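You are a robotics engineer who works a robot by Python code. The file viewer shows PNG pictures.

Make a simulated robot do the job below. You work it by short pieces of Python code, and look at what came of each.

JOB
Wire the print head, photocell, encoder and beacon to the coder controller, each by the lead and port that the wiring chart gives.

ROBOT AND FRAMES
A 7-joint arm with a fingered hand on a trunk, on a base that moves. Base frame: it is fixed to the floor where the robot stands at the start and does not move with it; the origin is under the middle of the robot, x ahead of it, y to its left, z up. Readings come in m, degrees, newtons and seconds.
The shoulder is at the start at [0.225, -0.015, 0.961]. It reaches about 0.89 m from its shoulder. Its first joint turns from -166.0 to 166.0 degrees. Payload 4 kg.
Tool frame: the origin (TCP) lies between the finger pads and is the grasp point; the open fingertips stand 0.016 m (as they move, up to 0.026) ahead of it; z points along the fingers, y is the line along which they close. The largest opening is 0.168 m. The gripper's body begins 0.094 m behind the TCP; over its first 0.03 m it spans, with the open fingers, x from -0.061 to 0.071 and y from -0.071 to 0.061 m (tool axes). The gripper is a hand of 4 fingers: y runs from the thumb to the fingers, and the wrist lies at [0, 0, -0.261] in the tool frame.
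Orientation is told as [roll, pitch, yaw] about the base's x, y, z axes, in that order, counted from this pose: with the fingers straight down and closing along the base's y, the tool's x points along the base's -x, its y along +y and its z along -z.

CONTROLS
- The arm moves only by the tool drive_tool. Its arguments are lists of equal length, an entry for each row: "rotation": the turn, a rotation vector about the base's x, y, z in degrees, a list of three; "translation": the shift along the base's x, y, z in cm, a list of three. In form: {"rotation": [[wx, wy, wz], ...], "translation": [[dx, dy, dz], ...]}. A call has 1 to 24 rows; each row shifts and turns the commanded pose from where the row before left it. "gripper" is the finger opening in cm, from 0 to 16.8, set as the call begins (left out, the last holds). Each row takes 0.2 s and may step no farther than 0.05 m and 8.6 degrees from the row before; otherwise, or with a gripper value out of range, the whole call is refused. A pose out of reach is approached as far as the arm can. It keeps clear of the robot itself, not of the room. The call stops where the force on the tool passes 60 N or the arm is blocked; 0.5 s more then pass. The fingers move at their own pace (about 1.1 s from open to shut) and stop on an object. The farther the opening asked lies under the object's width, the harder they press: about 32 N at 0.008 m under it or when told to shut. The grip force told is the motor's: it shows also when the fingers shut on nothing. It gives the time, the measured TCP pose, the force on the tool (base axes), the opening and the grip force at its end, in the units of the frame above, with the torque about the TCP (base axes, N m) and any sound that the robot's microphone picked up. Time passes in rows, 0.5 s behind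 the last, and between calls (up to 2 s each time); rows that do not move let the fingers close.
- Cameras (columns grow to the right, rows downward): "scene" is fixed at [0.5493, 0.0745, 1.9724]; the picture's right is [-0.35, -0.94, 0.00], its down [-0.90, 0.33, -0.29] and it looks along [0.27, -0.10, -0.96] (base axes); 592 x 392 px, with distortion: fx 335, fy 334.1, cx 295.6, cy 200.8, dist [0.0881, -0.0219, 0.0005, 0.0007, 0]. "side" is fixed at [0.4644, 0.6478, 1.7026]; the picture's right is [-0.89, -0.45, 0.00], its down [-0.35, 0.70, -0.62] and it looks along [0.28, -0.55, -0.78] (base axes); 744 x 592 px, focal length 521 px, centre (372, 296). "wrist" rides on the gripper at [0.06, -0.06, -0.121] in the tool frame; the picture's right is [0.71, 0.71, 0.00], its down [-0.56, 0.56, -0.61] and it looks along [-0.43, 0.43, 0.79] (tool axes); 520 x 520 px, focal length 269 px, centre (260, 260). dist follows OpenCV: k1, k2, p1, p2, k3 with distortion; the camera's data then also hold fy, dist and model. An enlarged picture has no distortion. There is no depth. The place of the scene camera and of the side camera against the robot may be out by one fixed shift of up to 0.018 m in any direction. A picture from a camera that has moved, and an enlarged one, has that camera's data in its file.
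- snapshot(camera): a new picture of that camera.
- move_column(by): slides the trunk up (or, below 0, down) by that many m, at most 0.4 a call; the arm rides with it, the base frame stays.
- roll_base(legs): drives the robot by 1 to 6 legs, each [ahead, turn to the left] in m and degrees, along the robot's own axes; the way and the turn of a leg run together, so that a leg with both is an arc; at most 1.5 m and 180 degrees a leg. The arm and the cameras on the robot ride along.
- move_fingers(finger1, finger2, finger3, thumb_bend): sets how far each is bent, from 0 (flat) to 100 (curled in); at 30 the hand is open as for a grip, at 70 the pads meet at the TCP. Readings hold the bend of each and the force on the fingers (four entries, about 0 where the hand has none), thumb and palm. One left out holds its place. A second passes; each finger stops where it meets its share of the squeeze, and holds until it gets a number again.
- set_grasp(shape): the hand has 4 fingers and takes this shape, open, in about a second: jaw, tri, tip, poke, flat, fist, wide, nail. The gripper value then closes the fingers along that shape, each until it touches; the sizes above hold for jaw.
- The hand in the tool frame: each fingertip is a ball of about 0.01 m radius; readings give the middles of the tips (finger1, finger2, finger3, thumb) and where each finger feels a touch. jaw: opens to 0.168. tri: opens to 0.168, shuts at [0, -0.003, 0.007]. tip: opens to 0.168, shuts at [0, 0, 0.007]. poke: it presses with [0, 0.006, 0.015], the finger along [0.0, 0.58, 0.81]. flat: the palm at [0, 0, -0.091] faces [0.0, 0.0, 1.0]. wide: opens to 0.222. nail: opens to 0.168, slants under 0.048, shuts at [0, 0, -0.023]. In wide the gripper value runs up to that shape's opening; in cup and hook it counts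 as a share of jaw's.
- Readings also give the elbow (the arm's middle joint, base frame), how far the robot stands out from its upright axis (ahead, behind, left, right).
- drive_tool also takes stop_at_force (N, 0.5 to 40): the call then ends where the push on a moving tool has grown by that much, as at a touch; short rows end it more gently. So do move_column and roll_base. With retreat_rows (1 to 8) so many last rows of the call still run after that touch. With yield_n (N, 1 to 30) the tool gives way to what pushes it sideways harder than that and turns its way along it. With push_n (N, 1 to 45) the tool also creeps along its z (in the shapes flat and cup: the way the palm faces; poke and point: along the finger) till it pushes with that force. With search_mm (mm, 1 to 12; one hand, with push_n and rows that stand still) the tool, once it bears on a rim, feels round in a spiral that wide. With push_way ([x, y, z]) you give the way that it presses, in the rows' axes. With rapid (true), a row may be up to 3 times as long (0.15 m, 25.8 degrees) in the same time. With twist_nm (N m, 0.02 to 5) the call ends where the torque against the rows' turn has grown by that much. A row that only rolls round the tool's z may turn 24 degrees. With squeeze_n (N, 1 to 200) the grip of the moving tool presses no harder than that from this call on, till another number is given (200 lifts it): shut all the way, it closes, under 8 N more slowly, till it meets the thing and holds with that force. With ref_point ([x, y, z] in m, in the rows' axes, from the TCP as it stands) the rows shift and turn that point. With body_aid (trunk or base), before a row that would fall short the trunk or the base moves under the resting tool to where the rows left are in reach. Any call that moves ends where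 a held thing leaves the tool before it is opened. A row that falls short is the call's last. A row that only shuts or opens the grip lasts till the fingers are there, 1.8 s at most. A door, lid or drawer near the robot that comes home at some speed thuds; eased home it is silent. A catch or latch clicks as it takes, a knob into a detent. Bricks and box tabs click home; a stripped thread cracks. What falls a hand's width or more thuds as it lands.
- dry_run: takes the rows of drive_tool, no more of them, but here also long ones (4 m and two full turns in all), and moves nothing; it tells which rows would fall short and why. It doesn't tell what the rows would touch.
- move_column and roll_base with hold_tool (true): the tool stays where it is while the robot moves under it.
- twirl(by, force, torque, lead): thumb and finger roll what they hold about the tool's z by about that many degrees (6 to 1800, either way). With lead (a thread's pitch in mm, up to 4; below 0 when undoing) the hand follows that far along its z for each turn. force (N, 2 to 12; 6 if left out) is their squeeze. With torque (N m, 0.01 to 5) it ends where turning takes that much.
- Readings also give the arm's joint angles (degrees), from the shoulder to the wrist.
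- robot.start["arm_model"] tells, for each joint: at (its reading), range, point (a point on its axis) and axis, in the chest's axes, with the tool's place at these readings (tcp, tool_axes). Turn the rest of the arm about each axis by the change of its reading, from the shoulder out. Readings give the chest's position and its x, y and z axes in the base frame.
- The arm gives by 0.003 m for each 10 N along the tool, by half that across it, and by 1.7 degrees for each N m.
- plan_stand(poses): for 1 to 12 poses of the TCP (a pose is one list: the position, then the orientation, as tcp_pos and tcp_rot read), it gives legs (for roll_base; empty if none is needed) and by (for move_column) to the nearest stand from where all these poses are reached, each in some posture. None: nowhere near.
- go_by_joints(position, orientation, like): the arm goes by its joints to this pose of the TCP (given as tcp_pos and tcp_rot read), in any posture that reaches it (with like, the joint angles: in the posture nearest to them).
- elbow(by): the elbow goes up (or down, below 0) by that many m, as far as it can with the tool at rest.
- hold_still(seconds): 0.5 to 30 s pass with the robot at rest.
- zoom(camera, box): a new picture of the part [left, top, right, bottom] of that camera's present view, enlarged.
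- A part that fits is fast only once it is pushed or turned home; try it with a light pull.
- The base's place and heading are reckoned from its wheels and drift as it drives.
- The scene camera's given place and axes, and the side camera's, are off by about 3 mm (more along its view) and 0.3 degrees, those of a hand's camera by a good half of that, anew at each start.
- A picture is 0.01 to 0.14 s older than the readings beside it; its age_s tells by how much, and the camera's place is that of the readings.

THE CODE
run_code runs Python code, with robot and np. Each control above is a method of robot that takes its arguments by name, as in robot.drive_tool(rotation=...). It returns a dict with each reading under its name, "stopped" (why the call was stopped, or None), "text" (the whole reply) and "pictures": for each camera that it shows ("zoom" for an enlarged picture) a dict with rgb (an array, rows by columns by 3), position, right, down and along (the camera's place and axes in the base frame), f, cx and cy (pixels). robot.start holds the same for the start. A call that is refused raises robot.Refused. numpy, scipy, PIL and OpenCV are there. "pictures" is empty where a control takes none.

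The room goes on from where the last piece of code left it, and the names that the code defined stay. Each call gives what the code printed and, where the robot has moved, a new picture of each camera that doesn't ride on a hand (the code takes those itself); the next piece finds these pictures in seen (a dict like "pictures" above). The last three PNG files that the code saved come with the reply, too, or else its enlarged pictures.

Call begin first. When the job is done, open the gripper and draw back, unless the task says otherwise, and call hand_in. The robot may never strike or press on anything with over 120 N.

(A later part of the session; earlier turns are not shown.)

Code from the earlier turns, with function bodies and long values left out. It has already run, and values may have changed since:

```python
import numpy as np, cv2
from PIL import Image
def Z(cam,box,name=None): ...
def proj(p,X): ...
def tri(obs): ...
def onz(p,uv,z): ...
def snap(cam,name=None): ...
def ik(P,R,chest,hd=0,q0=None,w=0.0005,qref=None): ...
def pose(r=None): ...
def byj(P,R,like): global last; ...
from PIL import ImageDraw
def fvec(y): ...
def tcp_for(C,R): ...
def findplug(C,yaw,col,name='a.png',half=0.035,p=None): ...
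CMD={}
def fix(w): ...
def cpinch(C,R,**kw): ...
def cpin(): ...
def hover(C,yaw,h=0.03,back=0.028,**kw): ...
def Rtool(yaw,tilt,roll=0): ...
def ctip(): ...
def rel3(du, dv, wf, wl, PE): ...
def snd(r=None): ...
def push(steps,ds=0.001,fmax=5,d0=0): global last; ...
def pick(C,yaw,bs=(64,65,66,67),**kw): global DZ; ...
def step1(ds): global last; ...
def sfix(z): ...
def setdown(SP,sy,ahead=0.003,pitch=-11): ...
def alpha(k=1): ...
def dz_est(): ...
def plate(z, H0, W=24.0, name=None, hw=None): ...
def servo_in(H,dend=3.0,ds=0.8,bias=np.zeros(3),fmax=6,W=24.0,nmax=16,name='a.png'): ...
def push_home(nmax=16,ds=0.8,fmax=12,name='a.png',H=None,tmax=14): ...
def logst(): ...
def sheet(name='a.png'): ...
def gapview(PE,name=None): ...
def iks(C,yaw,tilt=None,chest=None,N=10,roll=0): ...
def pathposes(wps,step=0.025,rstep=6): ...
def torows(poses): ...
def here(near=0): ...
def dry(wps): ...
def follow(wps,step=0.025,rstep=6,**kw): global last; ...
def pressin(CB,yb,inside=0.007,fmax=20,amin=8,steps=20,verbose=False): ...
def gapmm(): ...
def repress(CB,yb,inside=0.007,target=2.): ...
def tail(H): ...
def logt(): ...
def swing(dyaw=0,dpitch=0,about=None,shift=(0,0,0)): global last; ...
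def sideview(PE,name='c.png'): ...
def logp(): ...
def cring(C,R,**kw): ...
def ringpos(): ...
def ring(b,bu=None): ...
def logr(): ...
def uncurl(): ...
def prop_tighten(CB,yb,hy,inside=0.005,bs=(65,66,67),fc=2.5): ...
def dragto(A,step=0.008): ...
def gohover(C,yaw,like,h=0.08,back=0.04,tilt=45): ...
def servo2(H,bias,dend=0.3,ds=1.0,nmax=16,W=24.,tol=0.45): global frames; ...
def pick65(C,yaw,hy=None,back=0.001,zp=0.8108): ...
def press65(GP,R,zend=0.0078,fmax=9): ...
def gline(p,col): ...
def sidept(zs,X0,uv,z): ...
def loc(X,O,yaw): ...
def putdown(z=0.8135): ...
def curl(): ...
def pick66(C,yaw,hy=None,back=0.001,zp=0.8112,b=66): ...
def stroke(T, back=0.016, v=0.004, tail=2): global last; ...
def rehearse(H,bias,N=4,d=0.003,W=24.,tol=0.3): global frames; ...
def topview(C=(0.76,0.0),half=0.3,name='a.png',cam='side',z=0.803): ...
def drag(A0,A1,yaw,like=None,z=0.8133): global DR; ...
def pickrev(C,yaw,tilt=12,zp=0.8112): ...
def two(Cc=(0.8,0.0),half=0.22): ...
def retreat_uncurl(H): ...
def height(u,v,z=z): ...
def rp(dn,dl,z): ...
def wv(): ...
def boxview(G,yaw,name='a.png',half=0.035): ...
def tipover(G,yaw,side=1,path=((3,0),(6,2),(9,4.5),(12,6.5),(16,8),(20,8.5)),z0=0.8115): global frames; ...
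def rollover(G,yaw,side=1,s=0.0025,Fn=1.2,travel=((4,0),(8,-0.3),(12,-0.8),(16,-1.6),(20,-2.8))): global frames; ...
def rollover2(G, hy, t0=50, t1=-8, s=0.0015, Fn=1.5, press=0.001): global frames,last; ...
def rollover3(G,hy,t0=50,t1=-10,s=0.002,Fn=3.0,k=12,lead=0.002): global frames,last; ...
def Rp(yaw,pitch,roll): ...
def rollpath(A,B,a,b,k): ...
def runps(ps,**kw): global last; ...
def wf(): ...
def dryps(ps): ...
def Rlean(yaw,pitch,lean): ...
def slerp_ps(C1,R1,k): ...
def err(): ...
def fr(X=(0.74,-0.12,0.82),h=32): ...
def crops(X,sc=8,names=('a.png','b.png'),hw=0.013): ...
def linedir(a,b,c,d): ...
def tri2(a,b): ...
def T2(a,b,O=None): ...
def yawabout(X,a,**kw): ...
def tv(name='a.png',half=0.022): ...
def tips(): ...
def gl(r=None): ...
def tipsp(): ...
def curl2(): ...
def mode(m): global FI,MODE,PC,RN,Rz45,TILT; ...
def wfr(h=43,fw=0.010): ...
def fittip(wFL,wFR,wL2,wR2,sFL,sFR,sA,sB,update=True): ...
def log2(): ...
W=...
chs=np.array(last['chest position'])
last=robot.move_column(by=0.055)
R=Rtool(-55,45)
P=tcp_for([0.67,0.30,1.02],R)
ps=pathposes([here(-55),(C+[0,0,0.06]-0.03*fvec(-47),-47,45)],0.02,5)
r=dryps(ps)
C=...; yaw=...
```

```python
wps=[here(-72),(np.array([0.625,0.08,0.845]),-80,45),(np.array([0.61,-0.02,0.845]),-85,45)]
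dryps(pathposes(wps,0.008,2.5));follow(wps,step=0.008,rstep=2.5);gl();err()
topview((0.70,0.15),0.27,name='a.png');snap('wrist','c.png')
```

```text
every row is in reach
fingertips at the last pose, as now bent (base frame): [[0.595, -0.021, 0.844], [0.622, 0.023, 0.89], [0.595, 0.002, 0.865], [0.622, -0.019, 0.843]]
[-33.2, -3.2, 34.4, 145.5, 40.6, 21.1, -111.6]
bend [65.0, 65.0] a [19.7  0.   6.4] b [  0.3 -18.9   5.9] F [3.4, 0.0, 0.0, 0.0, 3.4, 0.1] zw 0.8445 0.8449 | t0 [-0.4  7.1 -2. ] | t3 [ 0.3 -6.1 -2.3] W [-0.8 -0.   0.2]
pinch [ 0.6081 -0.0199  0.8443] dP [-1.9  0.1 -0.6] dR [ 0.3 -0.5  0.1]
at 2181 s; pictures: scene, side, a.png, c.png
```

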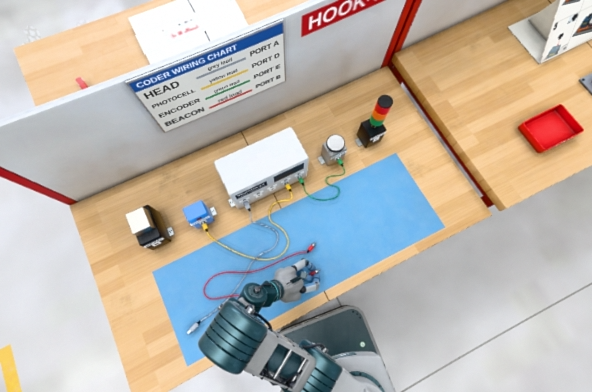

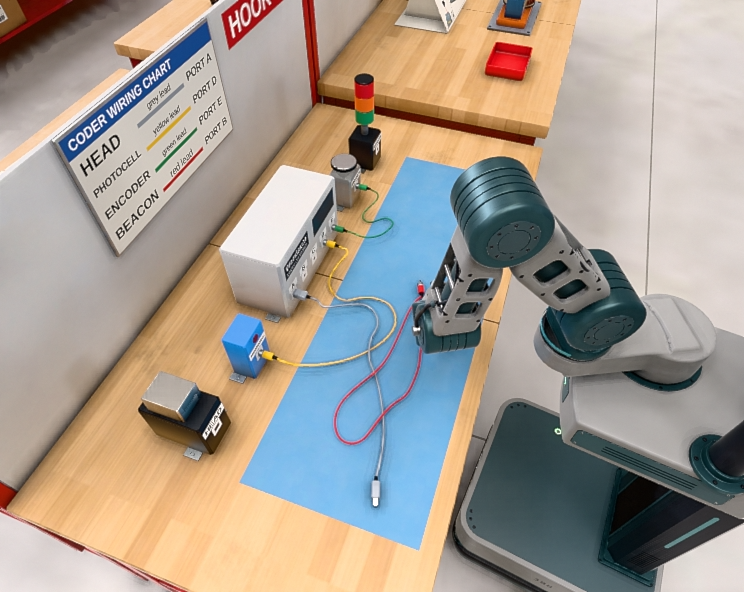

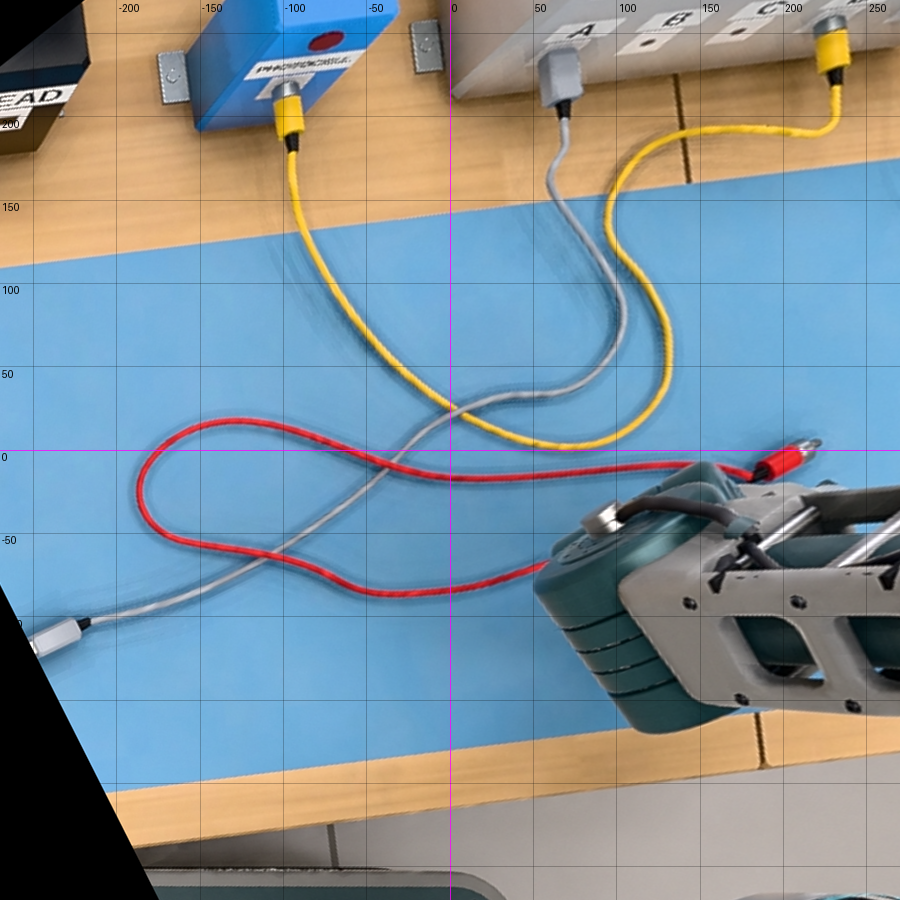

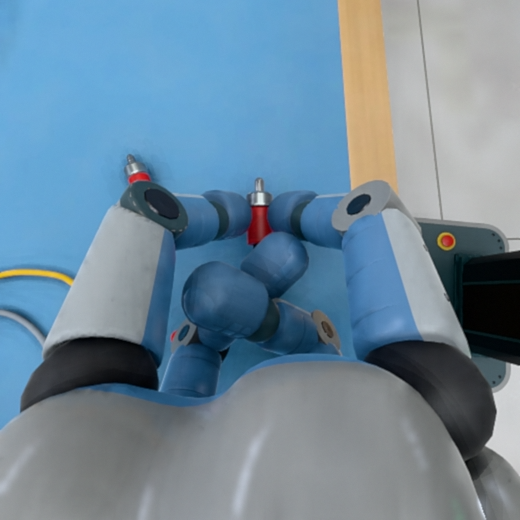

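```python
topview((0.67,0.22),0.07,name='a.png');topview((0.67,0.22),0.07,name='b.png',cam='scene')
```

```text
at 2181 s; pictures: a.png, b.png
```

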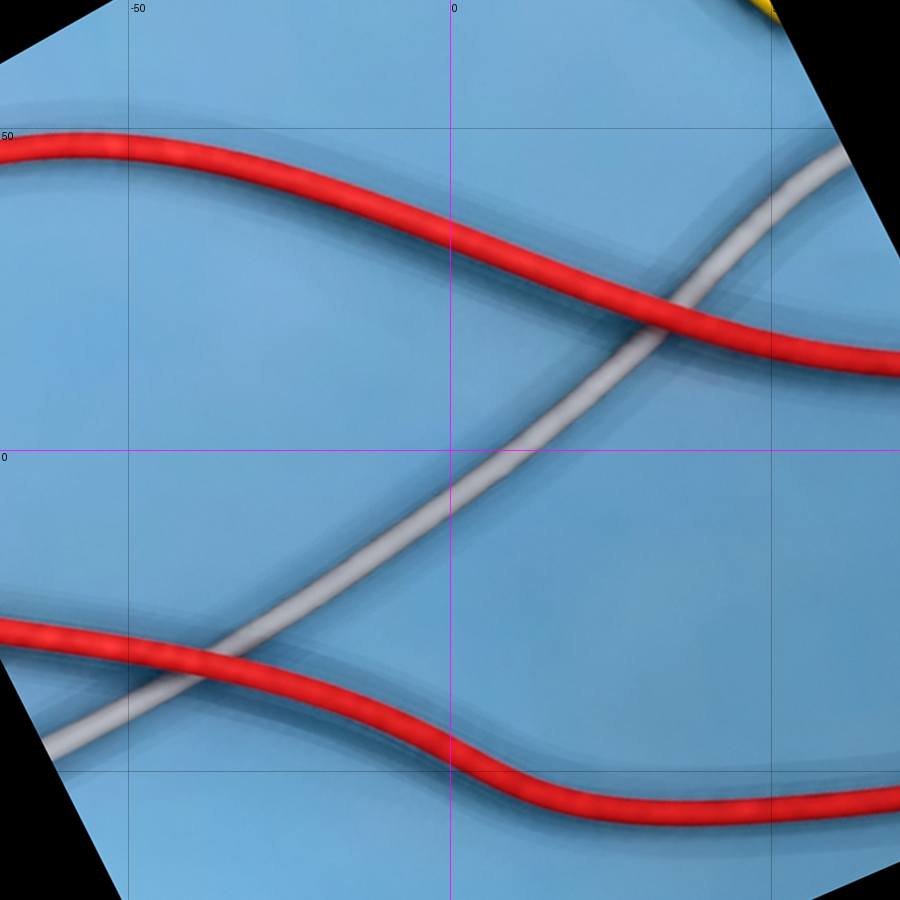

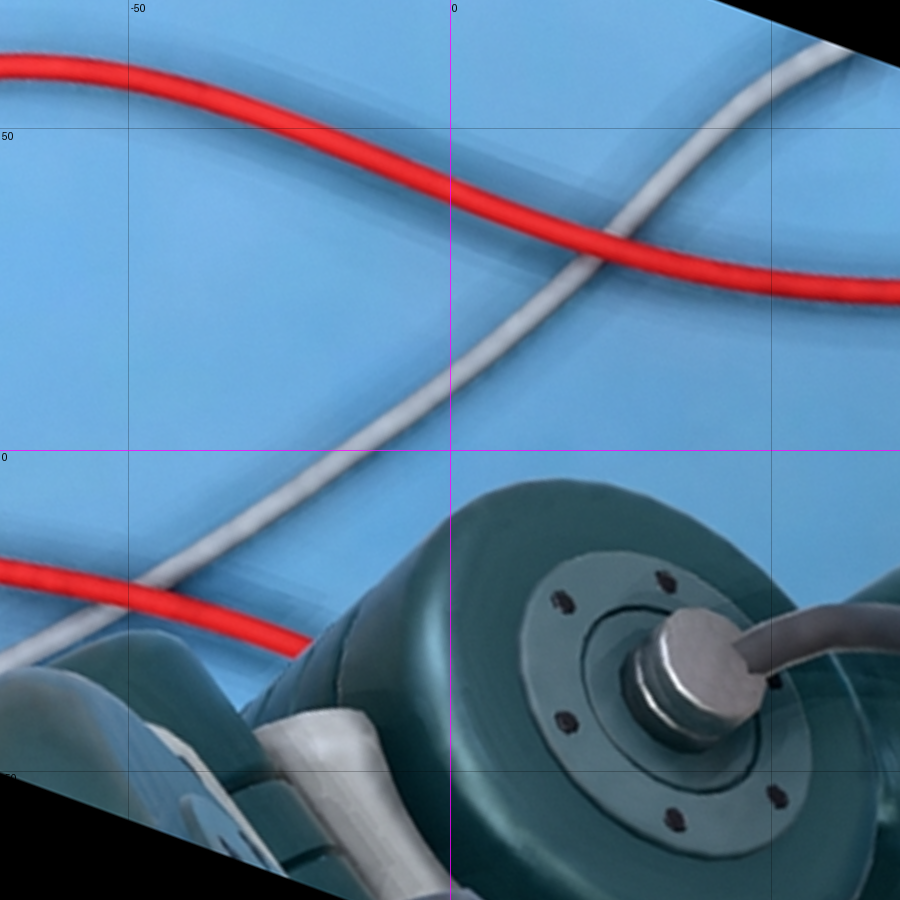

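```python
wps=[here(-85),(np.array([0.62,-0.15,0.84]),-87,45),(np.array([0.64,-0.28,0.835]),-85,45),(np.array([0.70,-0.44,0.83]),-84,45)]
r=dryps(pathposes(wps,0.008,2.5))
if 'every row' in r['text']:
    follow(wps,step=0.008,rstep=2.5);gl();err()
topview((0.72,-0.1),0.42,name='a.png');snap('wrist','c.png')
```

```text
every row is in reach
fingertips at the last pose, as now bent (base frame): [[0.684, -0.441, 0.829], [0.71, -0.396, 0.874], [0.683, -0.417, 0.849], [0.711, -0.437, 0.828]]
[13.5, 16.0, 44.4, 116.8, 35.4, -9.6, -173.6]
bend [65.0, 65.0] a [19.7  0.   6.4] b [  0.3 -18.9   5.9] F [3.0, 0.1, 0.0, 0.0, 3.0, 0.1] zw 0.8316 0.8319 | t0 [-1.5  7.5 -1.7] | t3 [ 0.4 -6.6 -2.2] W [ 0.  -0.5 -0.2]
pinch [ 0.6979 -0.4389  0.8313] dP [-2.   1.1  1.4] dR [ 0.1 -0.4  0.1]
at 2194 s; pictures: scene, side, a.png, c.png
```

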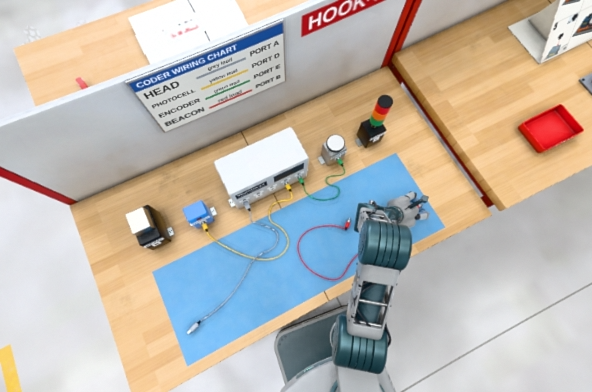

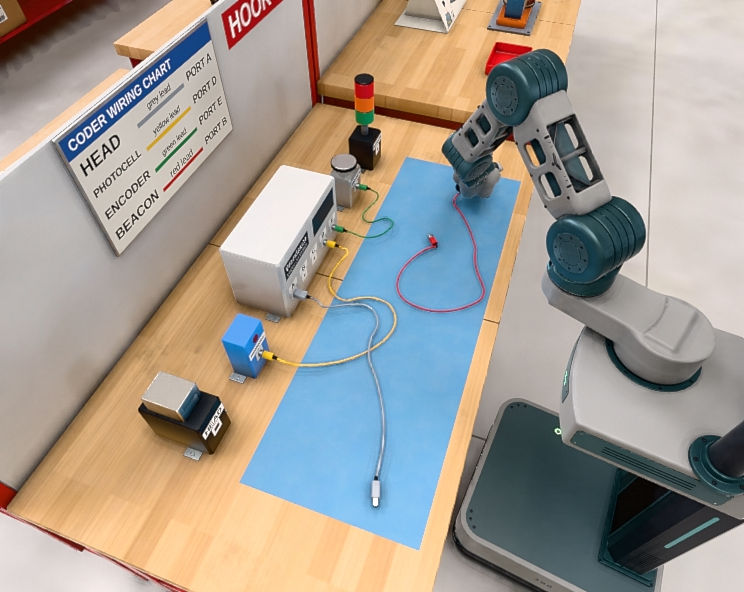

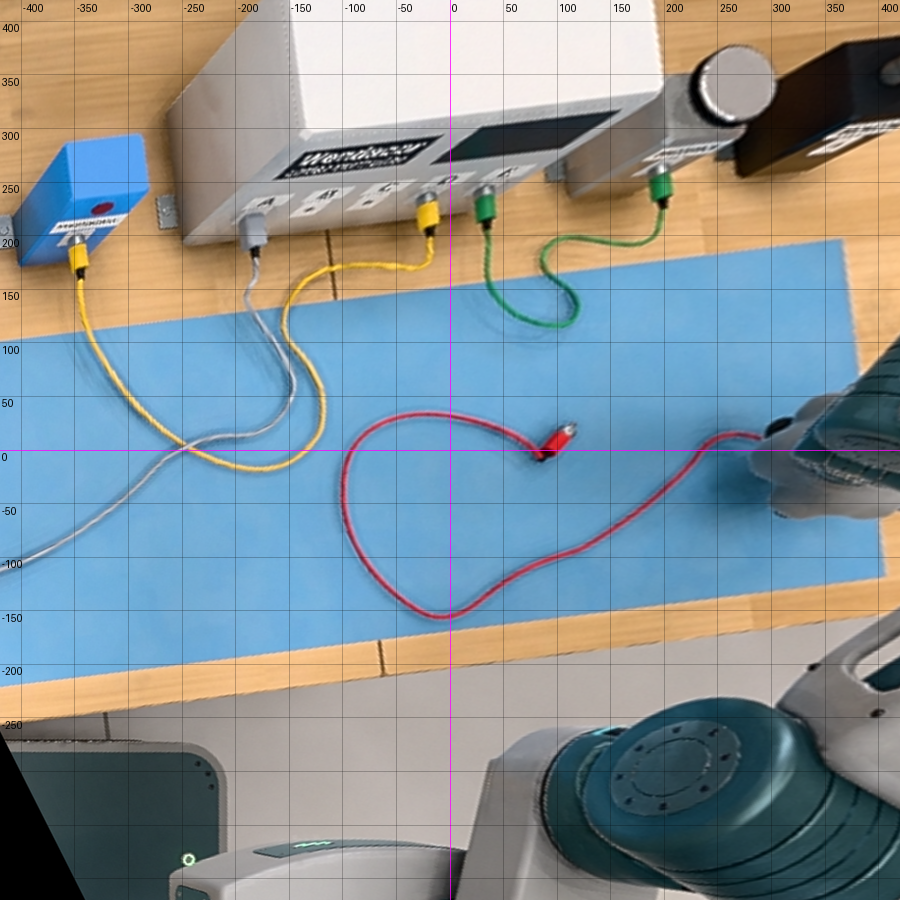

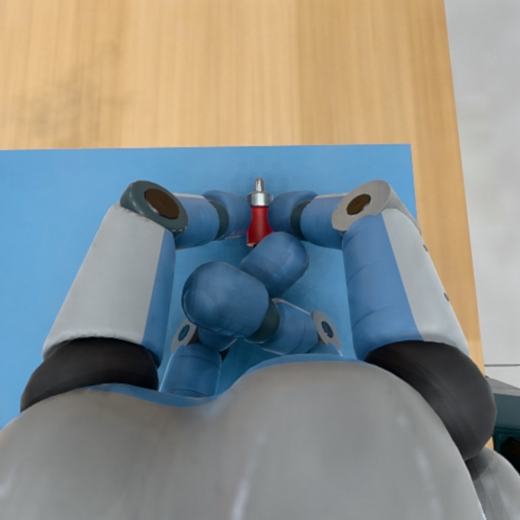

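```python
CMD['P'],CMD['R']=pose()
cpinch(cpin()*[1,1,0]+[0,0,0.82],Rtool(-87,45),step=0.004);putdown();err()
C=np.array([cpin()[0],cpin()[1],0.807]);yaw=-87
C,yaw=findplug(C,yaw,'r');print(C,yaw)
print(iks(C,yaw,N=12))
cpinch([0.68,-0.36,1.02],Rtool(-95,45),step=0.025)
```

```text
pinch [ 0.6974 -0.4397  0.8405] dP [-0.6 -0.9 -2.9] dR [0.  0.  0.1]
Traceback (most recent call last):
  File "code308", line 4, in <module>
    C,yaw=findplug(C,yaw,'r');print(C,yaw)
          ~~~~~~~~^^^^^^^^^^^
  File "code18", line 15, in findplug
    c=min(cs,key=lambda c:np.linalg.norm(c[:,0].mean(0)-350))[:,0].astype(float)
      ~~~^^^^^^^^^^^^^^^^^^^^^^^^^^^^^^^^^^^^^^^^^^^^^^^^^^^^
ValueError: min() iterable argument is empty
at 2198 s; pictures: scene, side, a.png
```

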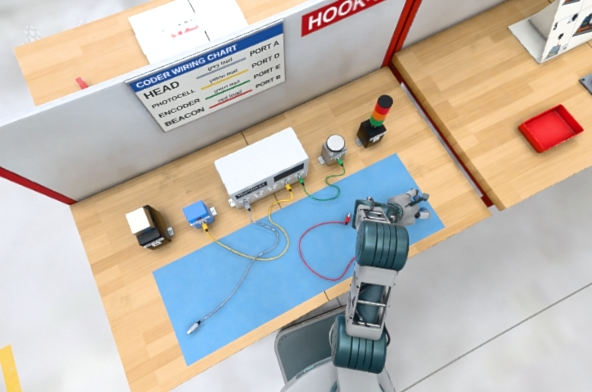

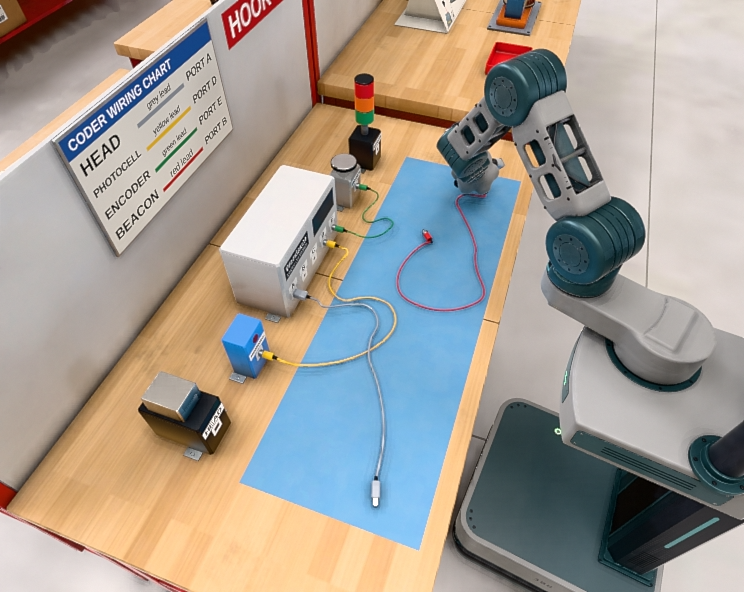

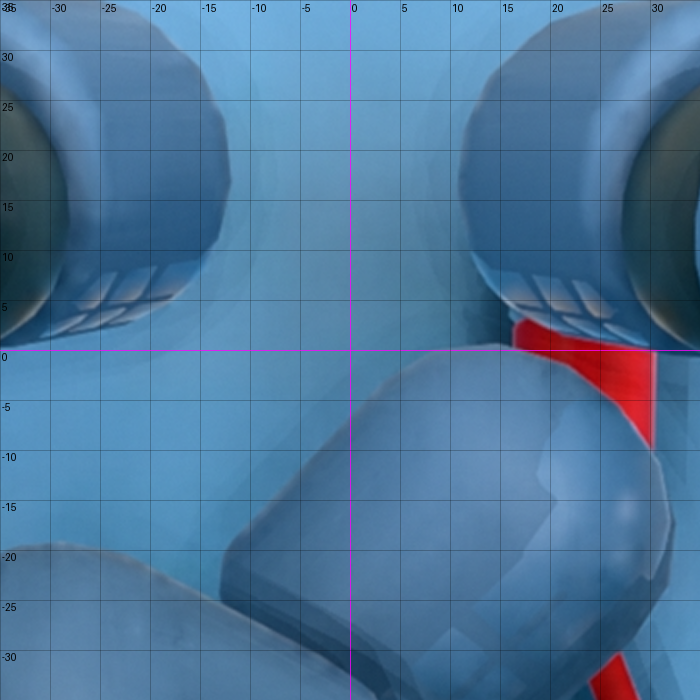

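```python
cpinch([0.69,-0.41,0.90],Rtool(-90,45),step=0.012)
cpinch([0.66,-0.25,1.02],Rtool(-92,45),step=0.025);print(last['joint angles'])
topview((0.70,-0.28),0.25,name='a.png',z=0.807)
```

```text
[-8.9, 12.7, 3.3, 132.2, 53.2, 28.5, -170.9]
at 2204 s; pictures: scene, side, a.png
```

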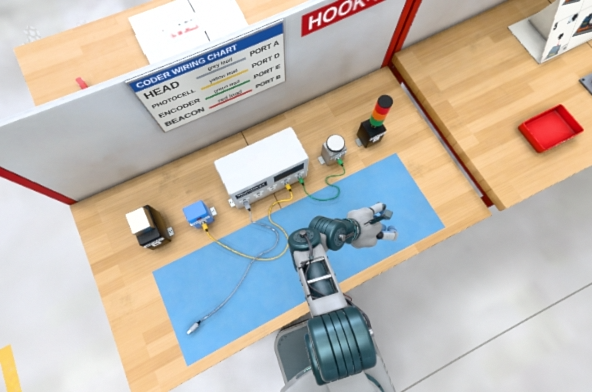

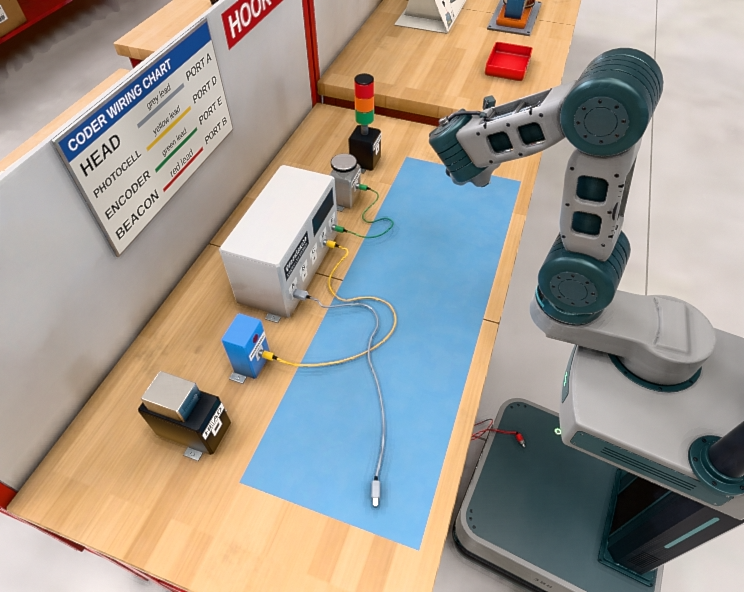

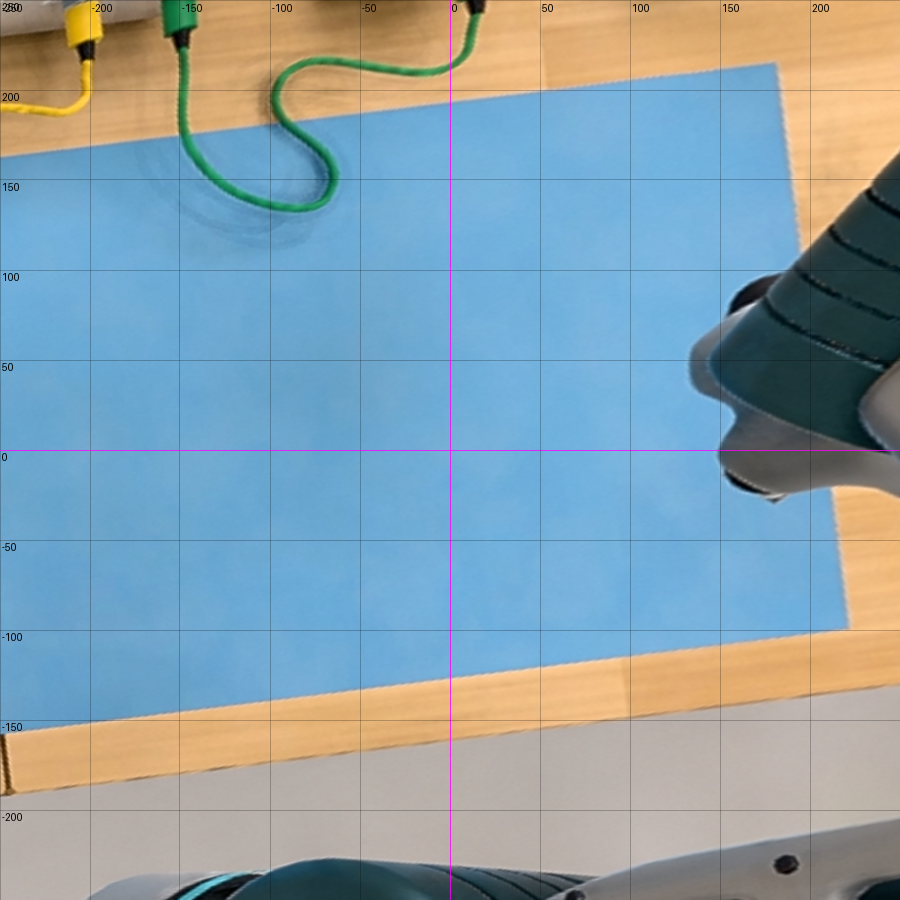

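```python
print(last['text'])
z=Z('side',[420,360,620,520]);Image.fromarray(z['rgb']).save('a.png');zs_=z
z=Z('scene',[250,270,420,383]);Image.fromarray(z['rgb']).save('b.png');zc_=z
snap('wrist','c.png')
```

```text
t: 2204.4
tcp_pos: [0.6568, -0.2361, 1.0108]
tcp_rot: [-35.0, 29.9, 33.8]
force: [-0.6, 0.7, -0.1]
moment: [0.01, 0.02, -0.01]
gripper_width: 0.0225
grip_force: 0.0
shape: fingers
bend: [62.0, 100.0, 88.0, 62.0]
finger forces: [0.0, 0.0, 0.0, 0.0, 0.1, 0.1]
fingertips: [[0.0256, -0.0005, 0.006], [-0.0005, -0.0244, -0.0552], [0.0166, 0.0, -0.0249], [0.0004, -0.0265, 0.0069]]
joint angles: [-8.9, 12.7, 3.3, 132.2, 53.2, 28.5, -170.9]
elbow: [0.4611, 0.022, 1.3542]
joints allow a turn about the tool's z of: [360.0, 0.0]
trunk travel left (down, up): [-0.58, 0.01]
robot x, y, heading: [0.1884, 0.0012, -0.3]
stands out: [0.532, 0.255, 0.267, 0.269]
chest position: [0.1881, -0.0014, 1.0941]
chest axes: [[1.0, -0.0027, -0.0001], [0.0027, 1.0, 0.0002], [0.0001, -0.0002, 1.0]]
at 2204 s; pictures: a.png, b.png, c.png
```

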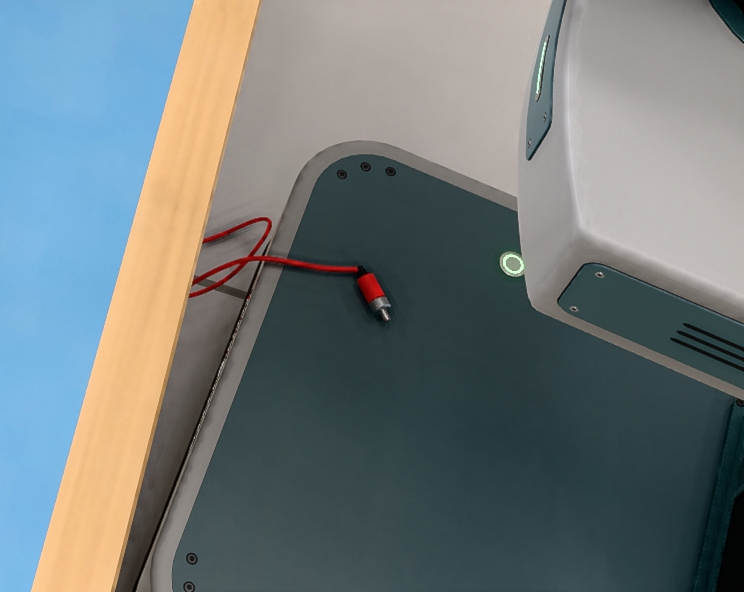

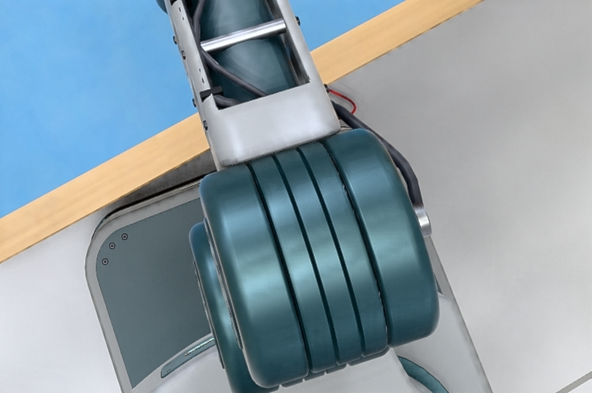

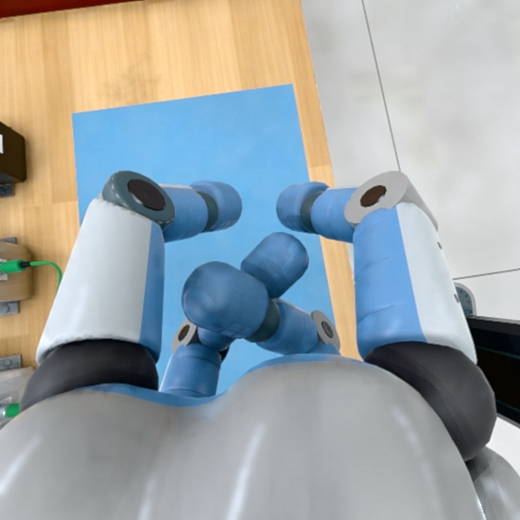

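```python
chs=np.array(last['chest position'])
R=Rtool(-150,100);Cc=np.array([0.25,-0.52,1.22]);print(iks(Cc,-150,100,N=14))
R=Rtool(-120,100);print(iks(np.array([0.3,-0.6,1.22]),-120,100,N=14))
print(robot.start['arm_model'].keys() if hasattr(robot.start['arm_model'],'keys') else robot.start['arm_model'])
print(robot.start['text'][:1800])
```

```text
[array([-34., 105.,  70.,  28.,  81., -11., 142.])]
[array([  28.,   41.,   20.,  125.,   74.,  -37., -172.]), array([-19.,  98.,  38.,  86.,  52., -34., 162.])]
dict_keys(['at', 'range', 'point', 'axis', 'slides', 'tcp', 'tool_axes'])
t: 0.0
tcp_pos: [0.3185, 0.2187, 1.1574]
tcp_rot: [0.0, 0.0, 0.0]
force: [0.1, -0.2, -0.4]
moment: [0.01, 0.0, 0.01]
gripper_width: 0.1679
grip_force: 0.1
shape: jaw
bend: [30.0, 30.0, 30.0, 30.0]
finger forces: [0.0, 0.1, 0.1, 0.1, 0.0, 0.0]
fingertips: [[0.0933, 0.0, 0.0068], [-0.0003, 0.0928, 0.0068], [-0.092, 0.0004, 0.0067], [-0.0002, -0.0927, 0.007]]
joint angles: [5.3, -73.4, -10.9, 85.1, 0.0, 105.8, -21.9]
elbow: [0.2222, -0.0255, 1.306]
trunk travel left (down, up): [-0.525, 0.065]
robot x, y, heading: [0.001, 0.0005, 0.3]
stands out: [0.424, 0.255, 0.323, 0.267]
chest position: [-0.0004, -0.0003, 1.0407]
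chest axes: [[1.0, 0.0, 0.0], [0.0, 1.0, -0.0001], [0.0, 0.0001, 1.0]]
at 2204 s; pictures: none, as the robot has not moved
```

```python
for Cc,yw,tl in (([0.22,-0.52,1.05],180,65),([0.22,-0.52,1.05],200,65),([0.25,0.5,1.05],180,65),([0.22,0.52,1.1],200,70)):
    print(Cc,yw,tl,iks(np.array(Cc),yw,tl,N=12))
for a,b in (((192,558),(124,236)),((189,587),(111,245))):
    X,r=tri([(zs_,a),(zc_,b)]);print(np.round(X,3),np.round(r,4))
```

```text
[0.22, -0.52, 1.05] 180 65 []
[0.22, -0.52, 1.05] 200 65 [array([  44.,   18.,   27.,  115.,   74.,   21., -168.]), array([-14.,  90.,  58.,  53.,  75.,  21., 158.])]
[0.25, 0.5, 1.05] 180 65 []
[0.22, 0.52, 1.1] 200 70 []
[0.422 0.169 0.284] [0.0069 0.0069]
[0.417 0.189 0.285] [0.0071 0.0071]
at 2204 s; pictures: none, as the robot has not moved
```

```python
print('deck plug',onz(zs_,(372,290),0.292))
R=Rtool(205,65);P=tcp_for([0.22,-0.52,1.08],R)
byj(P,R,[44,18,27,115,74,21,-165]);CMD['P'],CMD['R']=P,R;print(last['joint angles'],last['stopped']);err()
w=snap('wrist');I=Image.fromarray(w['rgb']).resize((1040,1040),Image.BICUBIC);d=ImageDraw.Draw(I)
for x in (0,-0.25,-0.5,-0.75,-1.0):
    for y in (-0.5,-0.3,0,0.3):
        X=np.array([x,y,0.])
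        if (X-w['position'])@w['along']>0:
            u=2*proj(w,X);d.ellipse([u[0]-3,u[1]-3,u[0]+3,u[1]+3],fill='magenta');d.text((u[0]+4,u[1]),f'{x},{y}',fill='magenta')
I.save('a.png')
```

```text
deck plug [ 0.3604 -0.0782  0.292 ]
[44.0, 17.9, 18.8, 119.7, 72.4, 18.4, -173.1] None
pinch [ 0.2186 -0.5196  1.0796] dP [-1.4  0.4 -0.4] dR [ 0.  -0.1  0. ]
at 2206 s; pictures: scene, side, a.png
```

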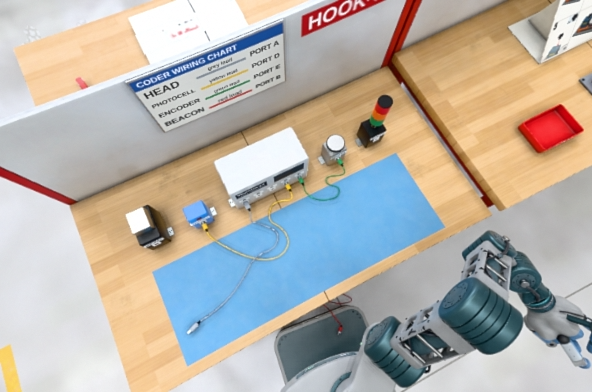

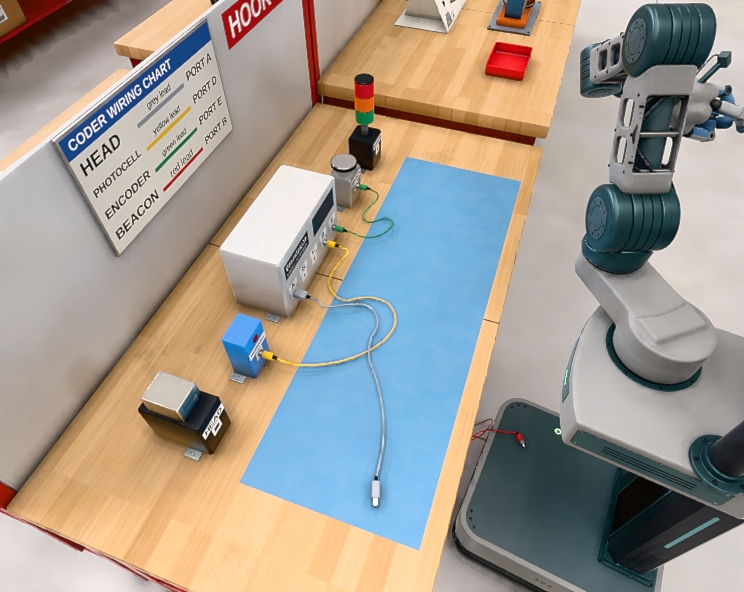

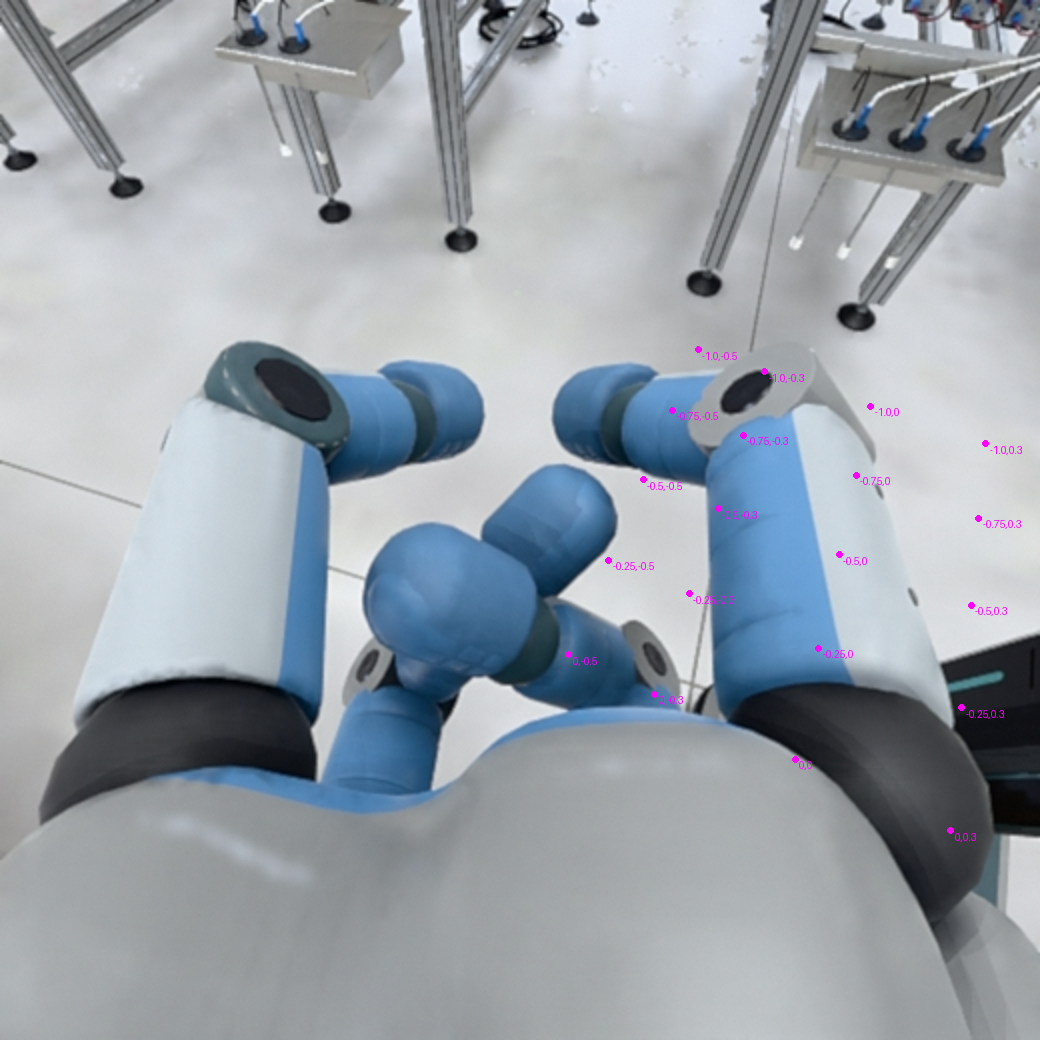

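```python
cpinch([0.22,-0.52,1.05],Rtool(195,38),step=0.02,rstep=5);print(last['joint angles'])
CMD['P'],CMD['R']=pose();w=fix(snap('wrist'));I=Image.fromarray(w['rgb']).resize((1040,1040),Image.BICUBIC);d=ImageDraw.Draw(I)
for x in (0,-0.25,-0.5,-0.75,-1.0):
    for y in (-0.5,-0.3,0,0.3):
        X=np.array([x,y,0.])
        if (X-w['position'])@w['along']>0:
            u=2*proj(w,X);d.ellipse([u[0]-3,u[1]-3,u[0]+3,u[1]+3],fill='magenta');d.text((u[0]+4,u[1]),f'{x},{y}',fill='magenta')
I.save('a.png')
R=Rtool(-95,45);P=tcp_for([0.58,-0.36,1.08],R)
byj(P,R,[-5,15,3,130,53,28,-165]);CMD['P'],CMD['R']=P,R;print(last['joint angles'],last['stopped'])
```

```text
[81.2, -33.2, 16.2, 112.7, 76.8, 41.8, -172.6]
Traceback (most recent call last):
  File "code314", line 10, in <module>
    byj(P,R,[-5,15,3,130,53,28,-165]);CMD['P'],CMD['R']=P,R;print(last['joint angles'],last['stopped'])
    ~~~^^^^^^^^^^^^^^^^^^^^^^^^^^^^^^
  File "code11", line 37, in byj
    last=robot.go_by_joints(position=list(map(float,P)),orientation=list(map(float,rpy(R))),like=list(map(float,like)));return last
Refused: it found no way there; nothing moved
at 2208 s; pictures: scene, side, a.png
```

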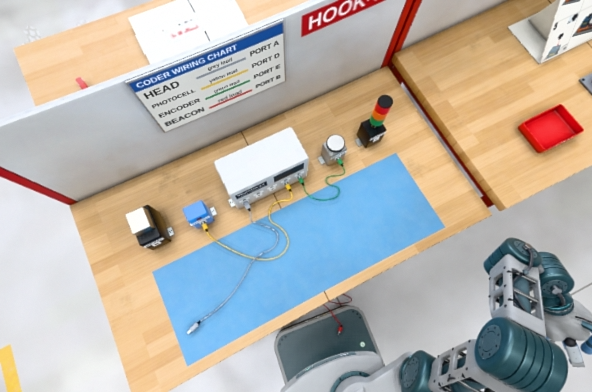

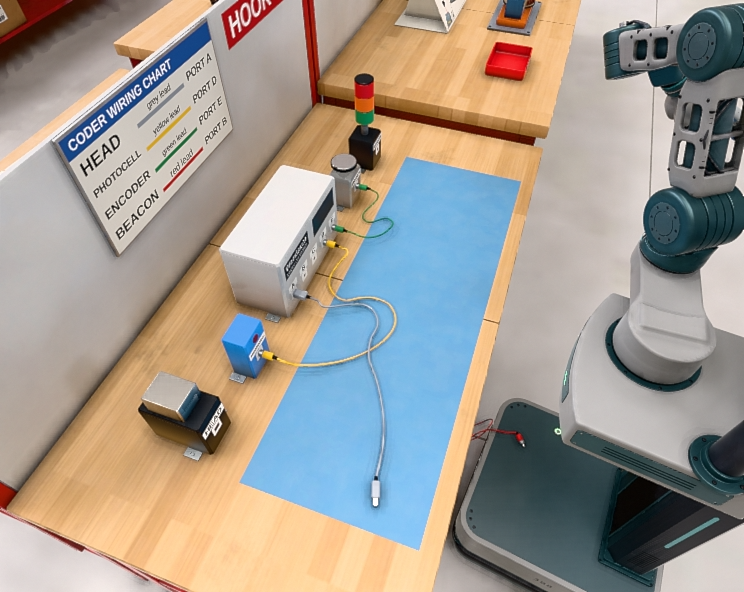

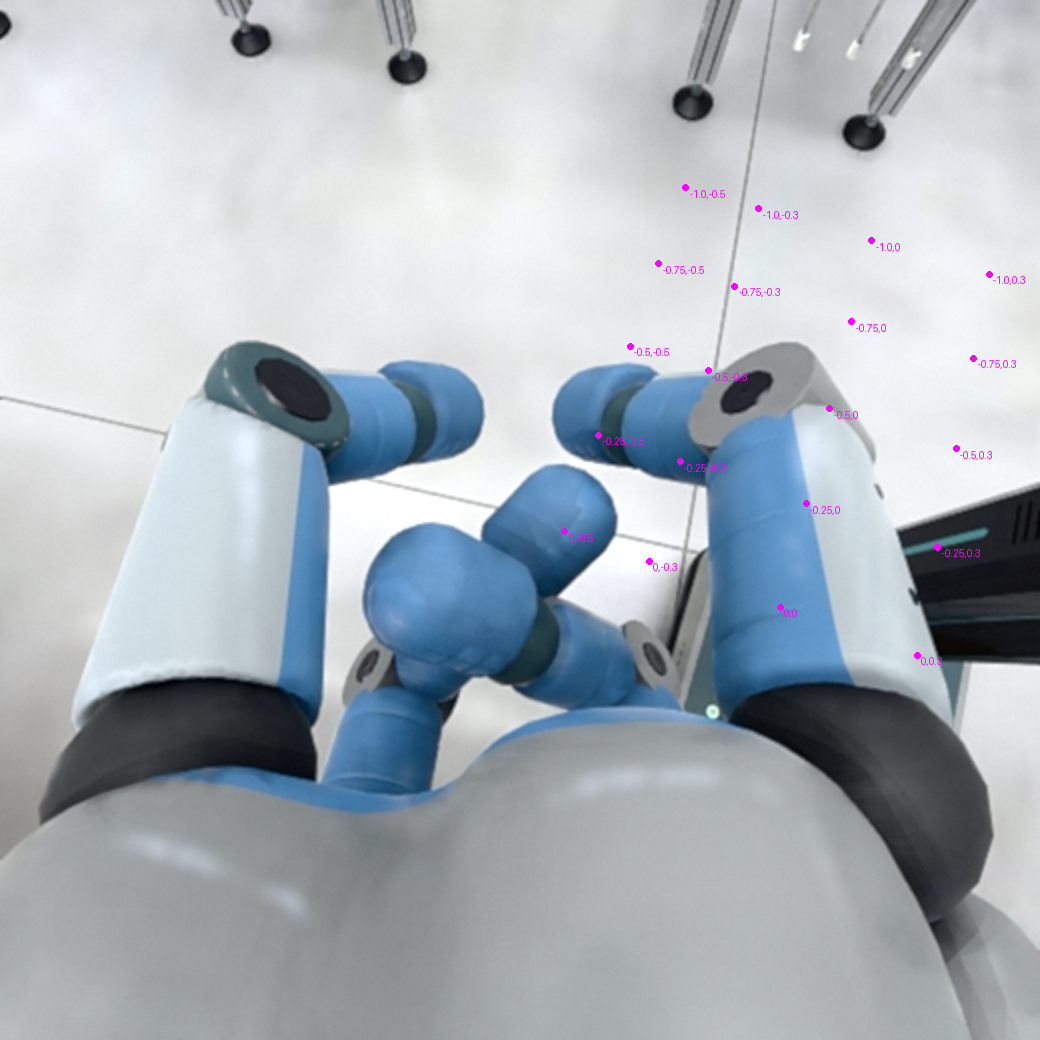

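```python
def tryj(C,yw,tl,like):
    R=Rtool(yw,tl);P=tcp_for(C,R)
    try: byj(P,R,like);CMD['P'],CMD['R']=P,R;print('ok',last['joint angles'],last['stopped']);return True
    except robot.Refused as e: print('refused',e);return False
cpinch([0.25,-0.55,1.08],Rtool(185,30),step=0.02,rstep=5);print(last['joint angles'])
tryj([0.45,-0.48,1.08],215,25,[45,-30,15,112,45,55,-140])
tryj([0.62,-0.25,1.08],245,25,[10,-30,10,115,40,60,-140])
```

```text
[83.7, -36.8, 16.6, 111.8, 77.2, 42.7, -172.3]
ok [-8.5, 89.3, 56.1, 14.0, -70.4, 113.7, -94.4] None
ok [84.9, -79.1, 32.9, 58.5, -73.5, 114.5, -42.0] None
at 2218 s; pictures: scene, side
```

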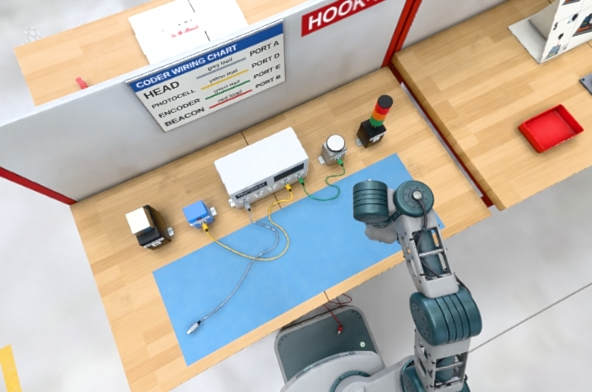

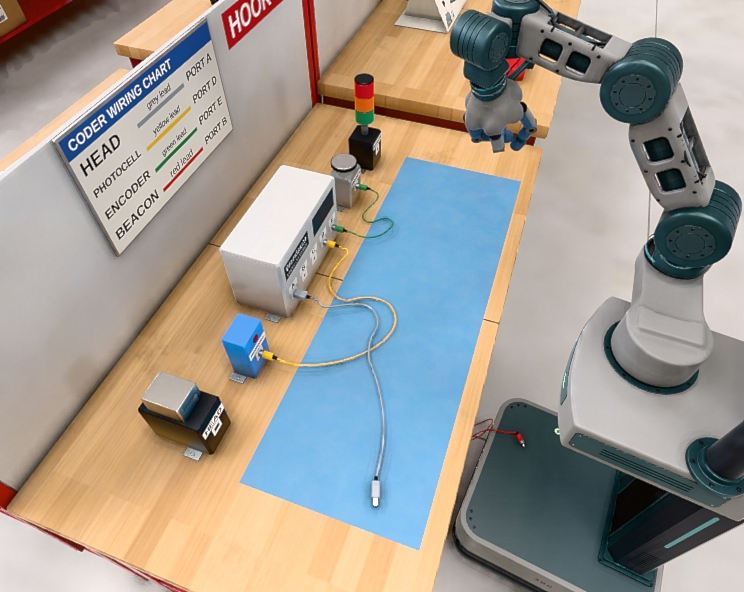

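```python
print(iks(np.array([0.64,-0.1,1.08]),0,25,N=10))
tryj([0.64,-0.1,1.08],0,25,[-40,90,0,125,-35,50,110])
last=robot.roll_base(legs=[[-0.25,0]]);CMD['P'],CMD['R']=pose();print(last['stopped'],last['robot x, y, heading'],snd())
z=Z('side',[420,330,744,588]);Image.fromarray(z['rgb']).save('a.png');snap('wrist','c.png')
```

```text
[array([-29., 100., -19., 123., -49.,  58., 110.]), array([  2.,  68., -38., 135., -57.,  62., 120.]), array([ 71., -91., -22., 125.,  14.,  53., 142.])]
ok [-30.2, 100.8, -18.9, 123.0, -47.9, 57.5, 109.4] None
None [-0.0613, 0.0019, -0.6] []
at 2225 s; pictures: scene, side, a.png, c.png
```

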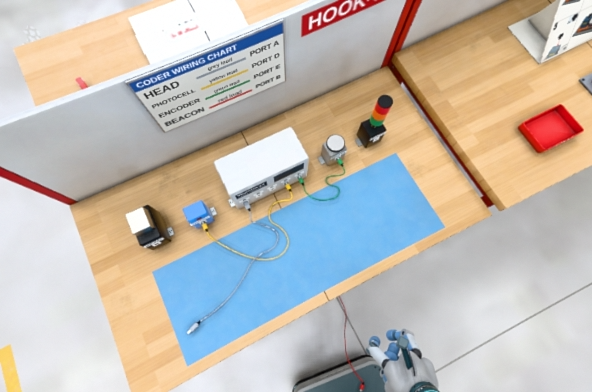

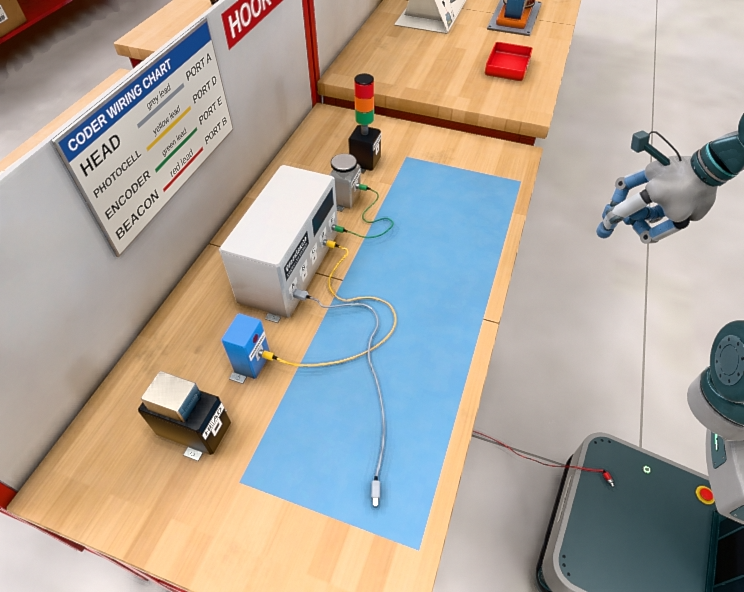

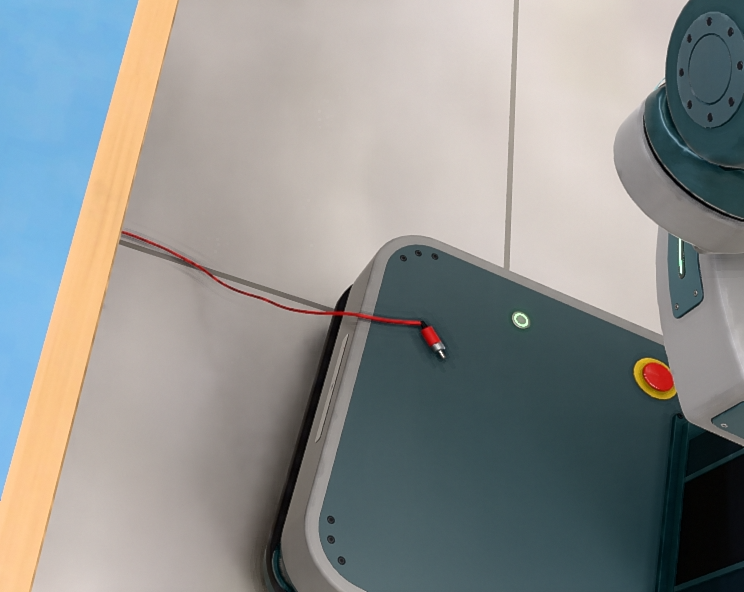

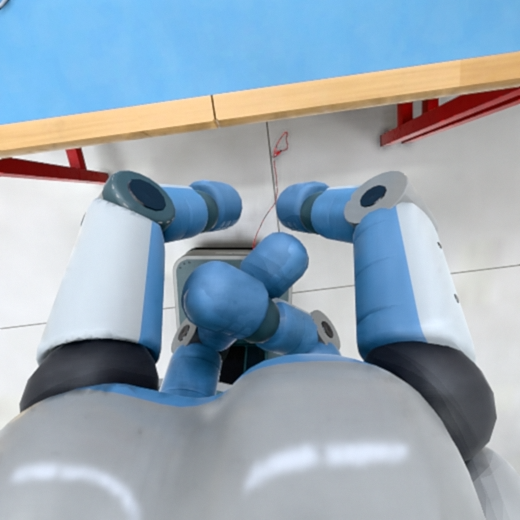

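```python
z=fix(Z('wrist',[235,115,325,205]));Image.fromarray(z['rgb']).save('a.png')
w=fix(snap('wrist'));print(onz(w,(277,153),0.007),onz(w,(287,133),0.003),onz(w,(277,200),0.003))
zs=Z('side',[420,330,744,588]);print(onz(zs,(432,340),0.292))
print(last['text'])
```

```text
[ 0.5872 -0.1798  0.007 ] [ 0.6666 -0.2218  0.003 ] [ 0.3917 -0.1811  0.003 ]
[ 0.1148 -0.0758  0.292 ]
t: 2224.8
tcp_pos: [0.3755, -0.1021, 1.0802]
tcp_rot: [-18.1, 17.5, 131.7]
force: [-0.1, -1.4, 0.2]
moment: [0.02, -0.02, -0.01]
gripper_width: 0.0224
grip_force: 0.1
shape: fingers
bend: [62.0, 100.0, 88.0, 62.0]
finger forces: [0.1, 0.0, 0.1, 0.0, 0.0, 0.0]
fingertips: [[0.0256, -0.0005, 0.006], [-0.0005, -0.0244, -0.0552], [0.0166, 0.0, -0.0249], [0.0004, -0.0265, 0.0069]]
joint angles: [-30.2, 100.6, -18.8, 123.0, -47.7, 57.6, 109.3]
elbow: [0.1277, 0.1276, 1.3449]
trunk travel left (down, up): [-0.57, 0.02]
robot x, y, heading: [-0.0613, 0.0019, -0.6]
stands out: [0.484, 0.255, 0.267, 0.267]
chest position: [-0.061, 0.001, 1.086]
chest axes: [[0.9999, -0.0106, 0.0005], [0.0106, 0.9999, -0.0001], [-0.0005, 0.0001, 1.0]]
at 2225 s; pictures: a.png
```

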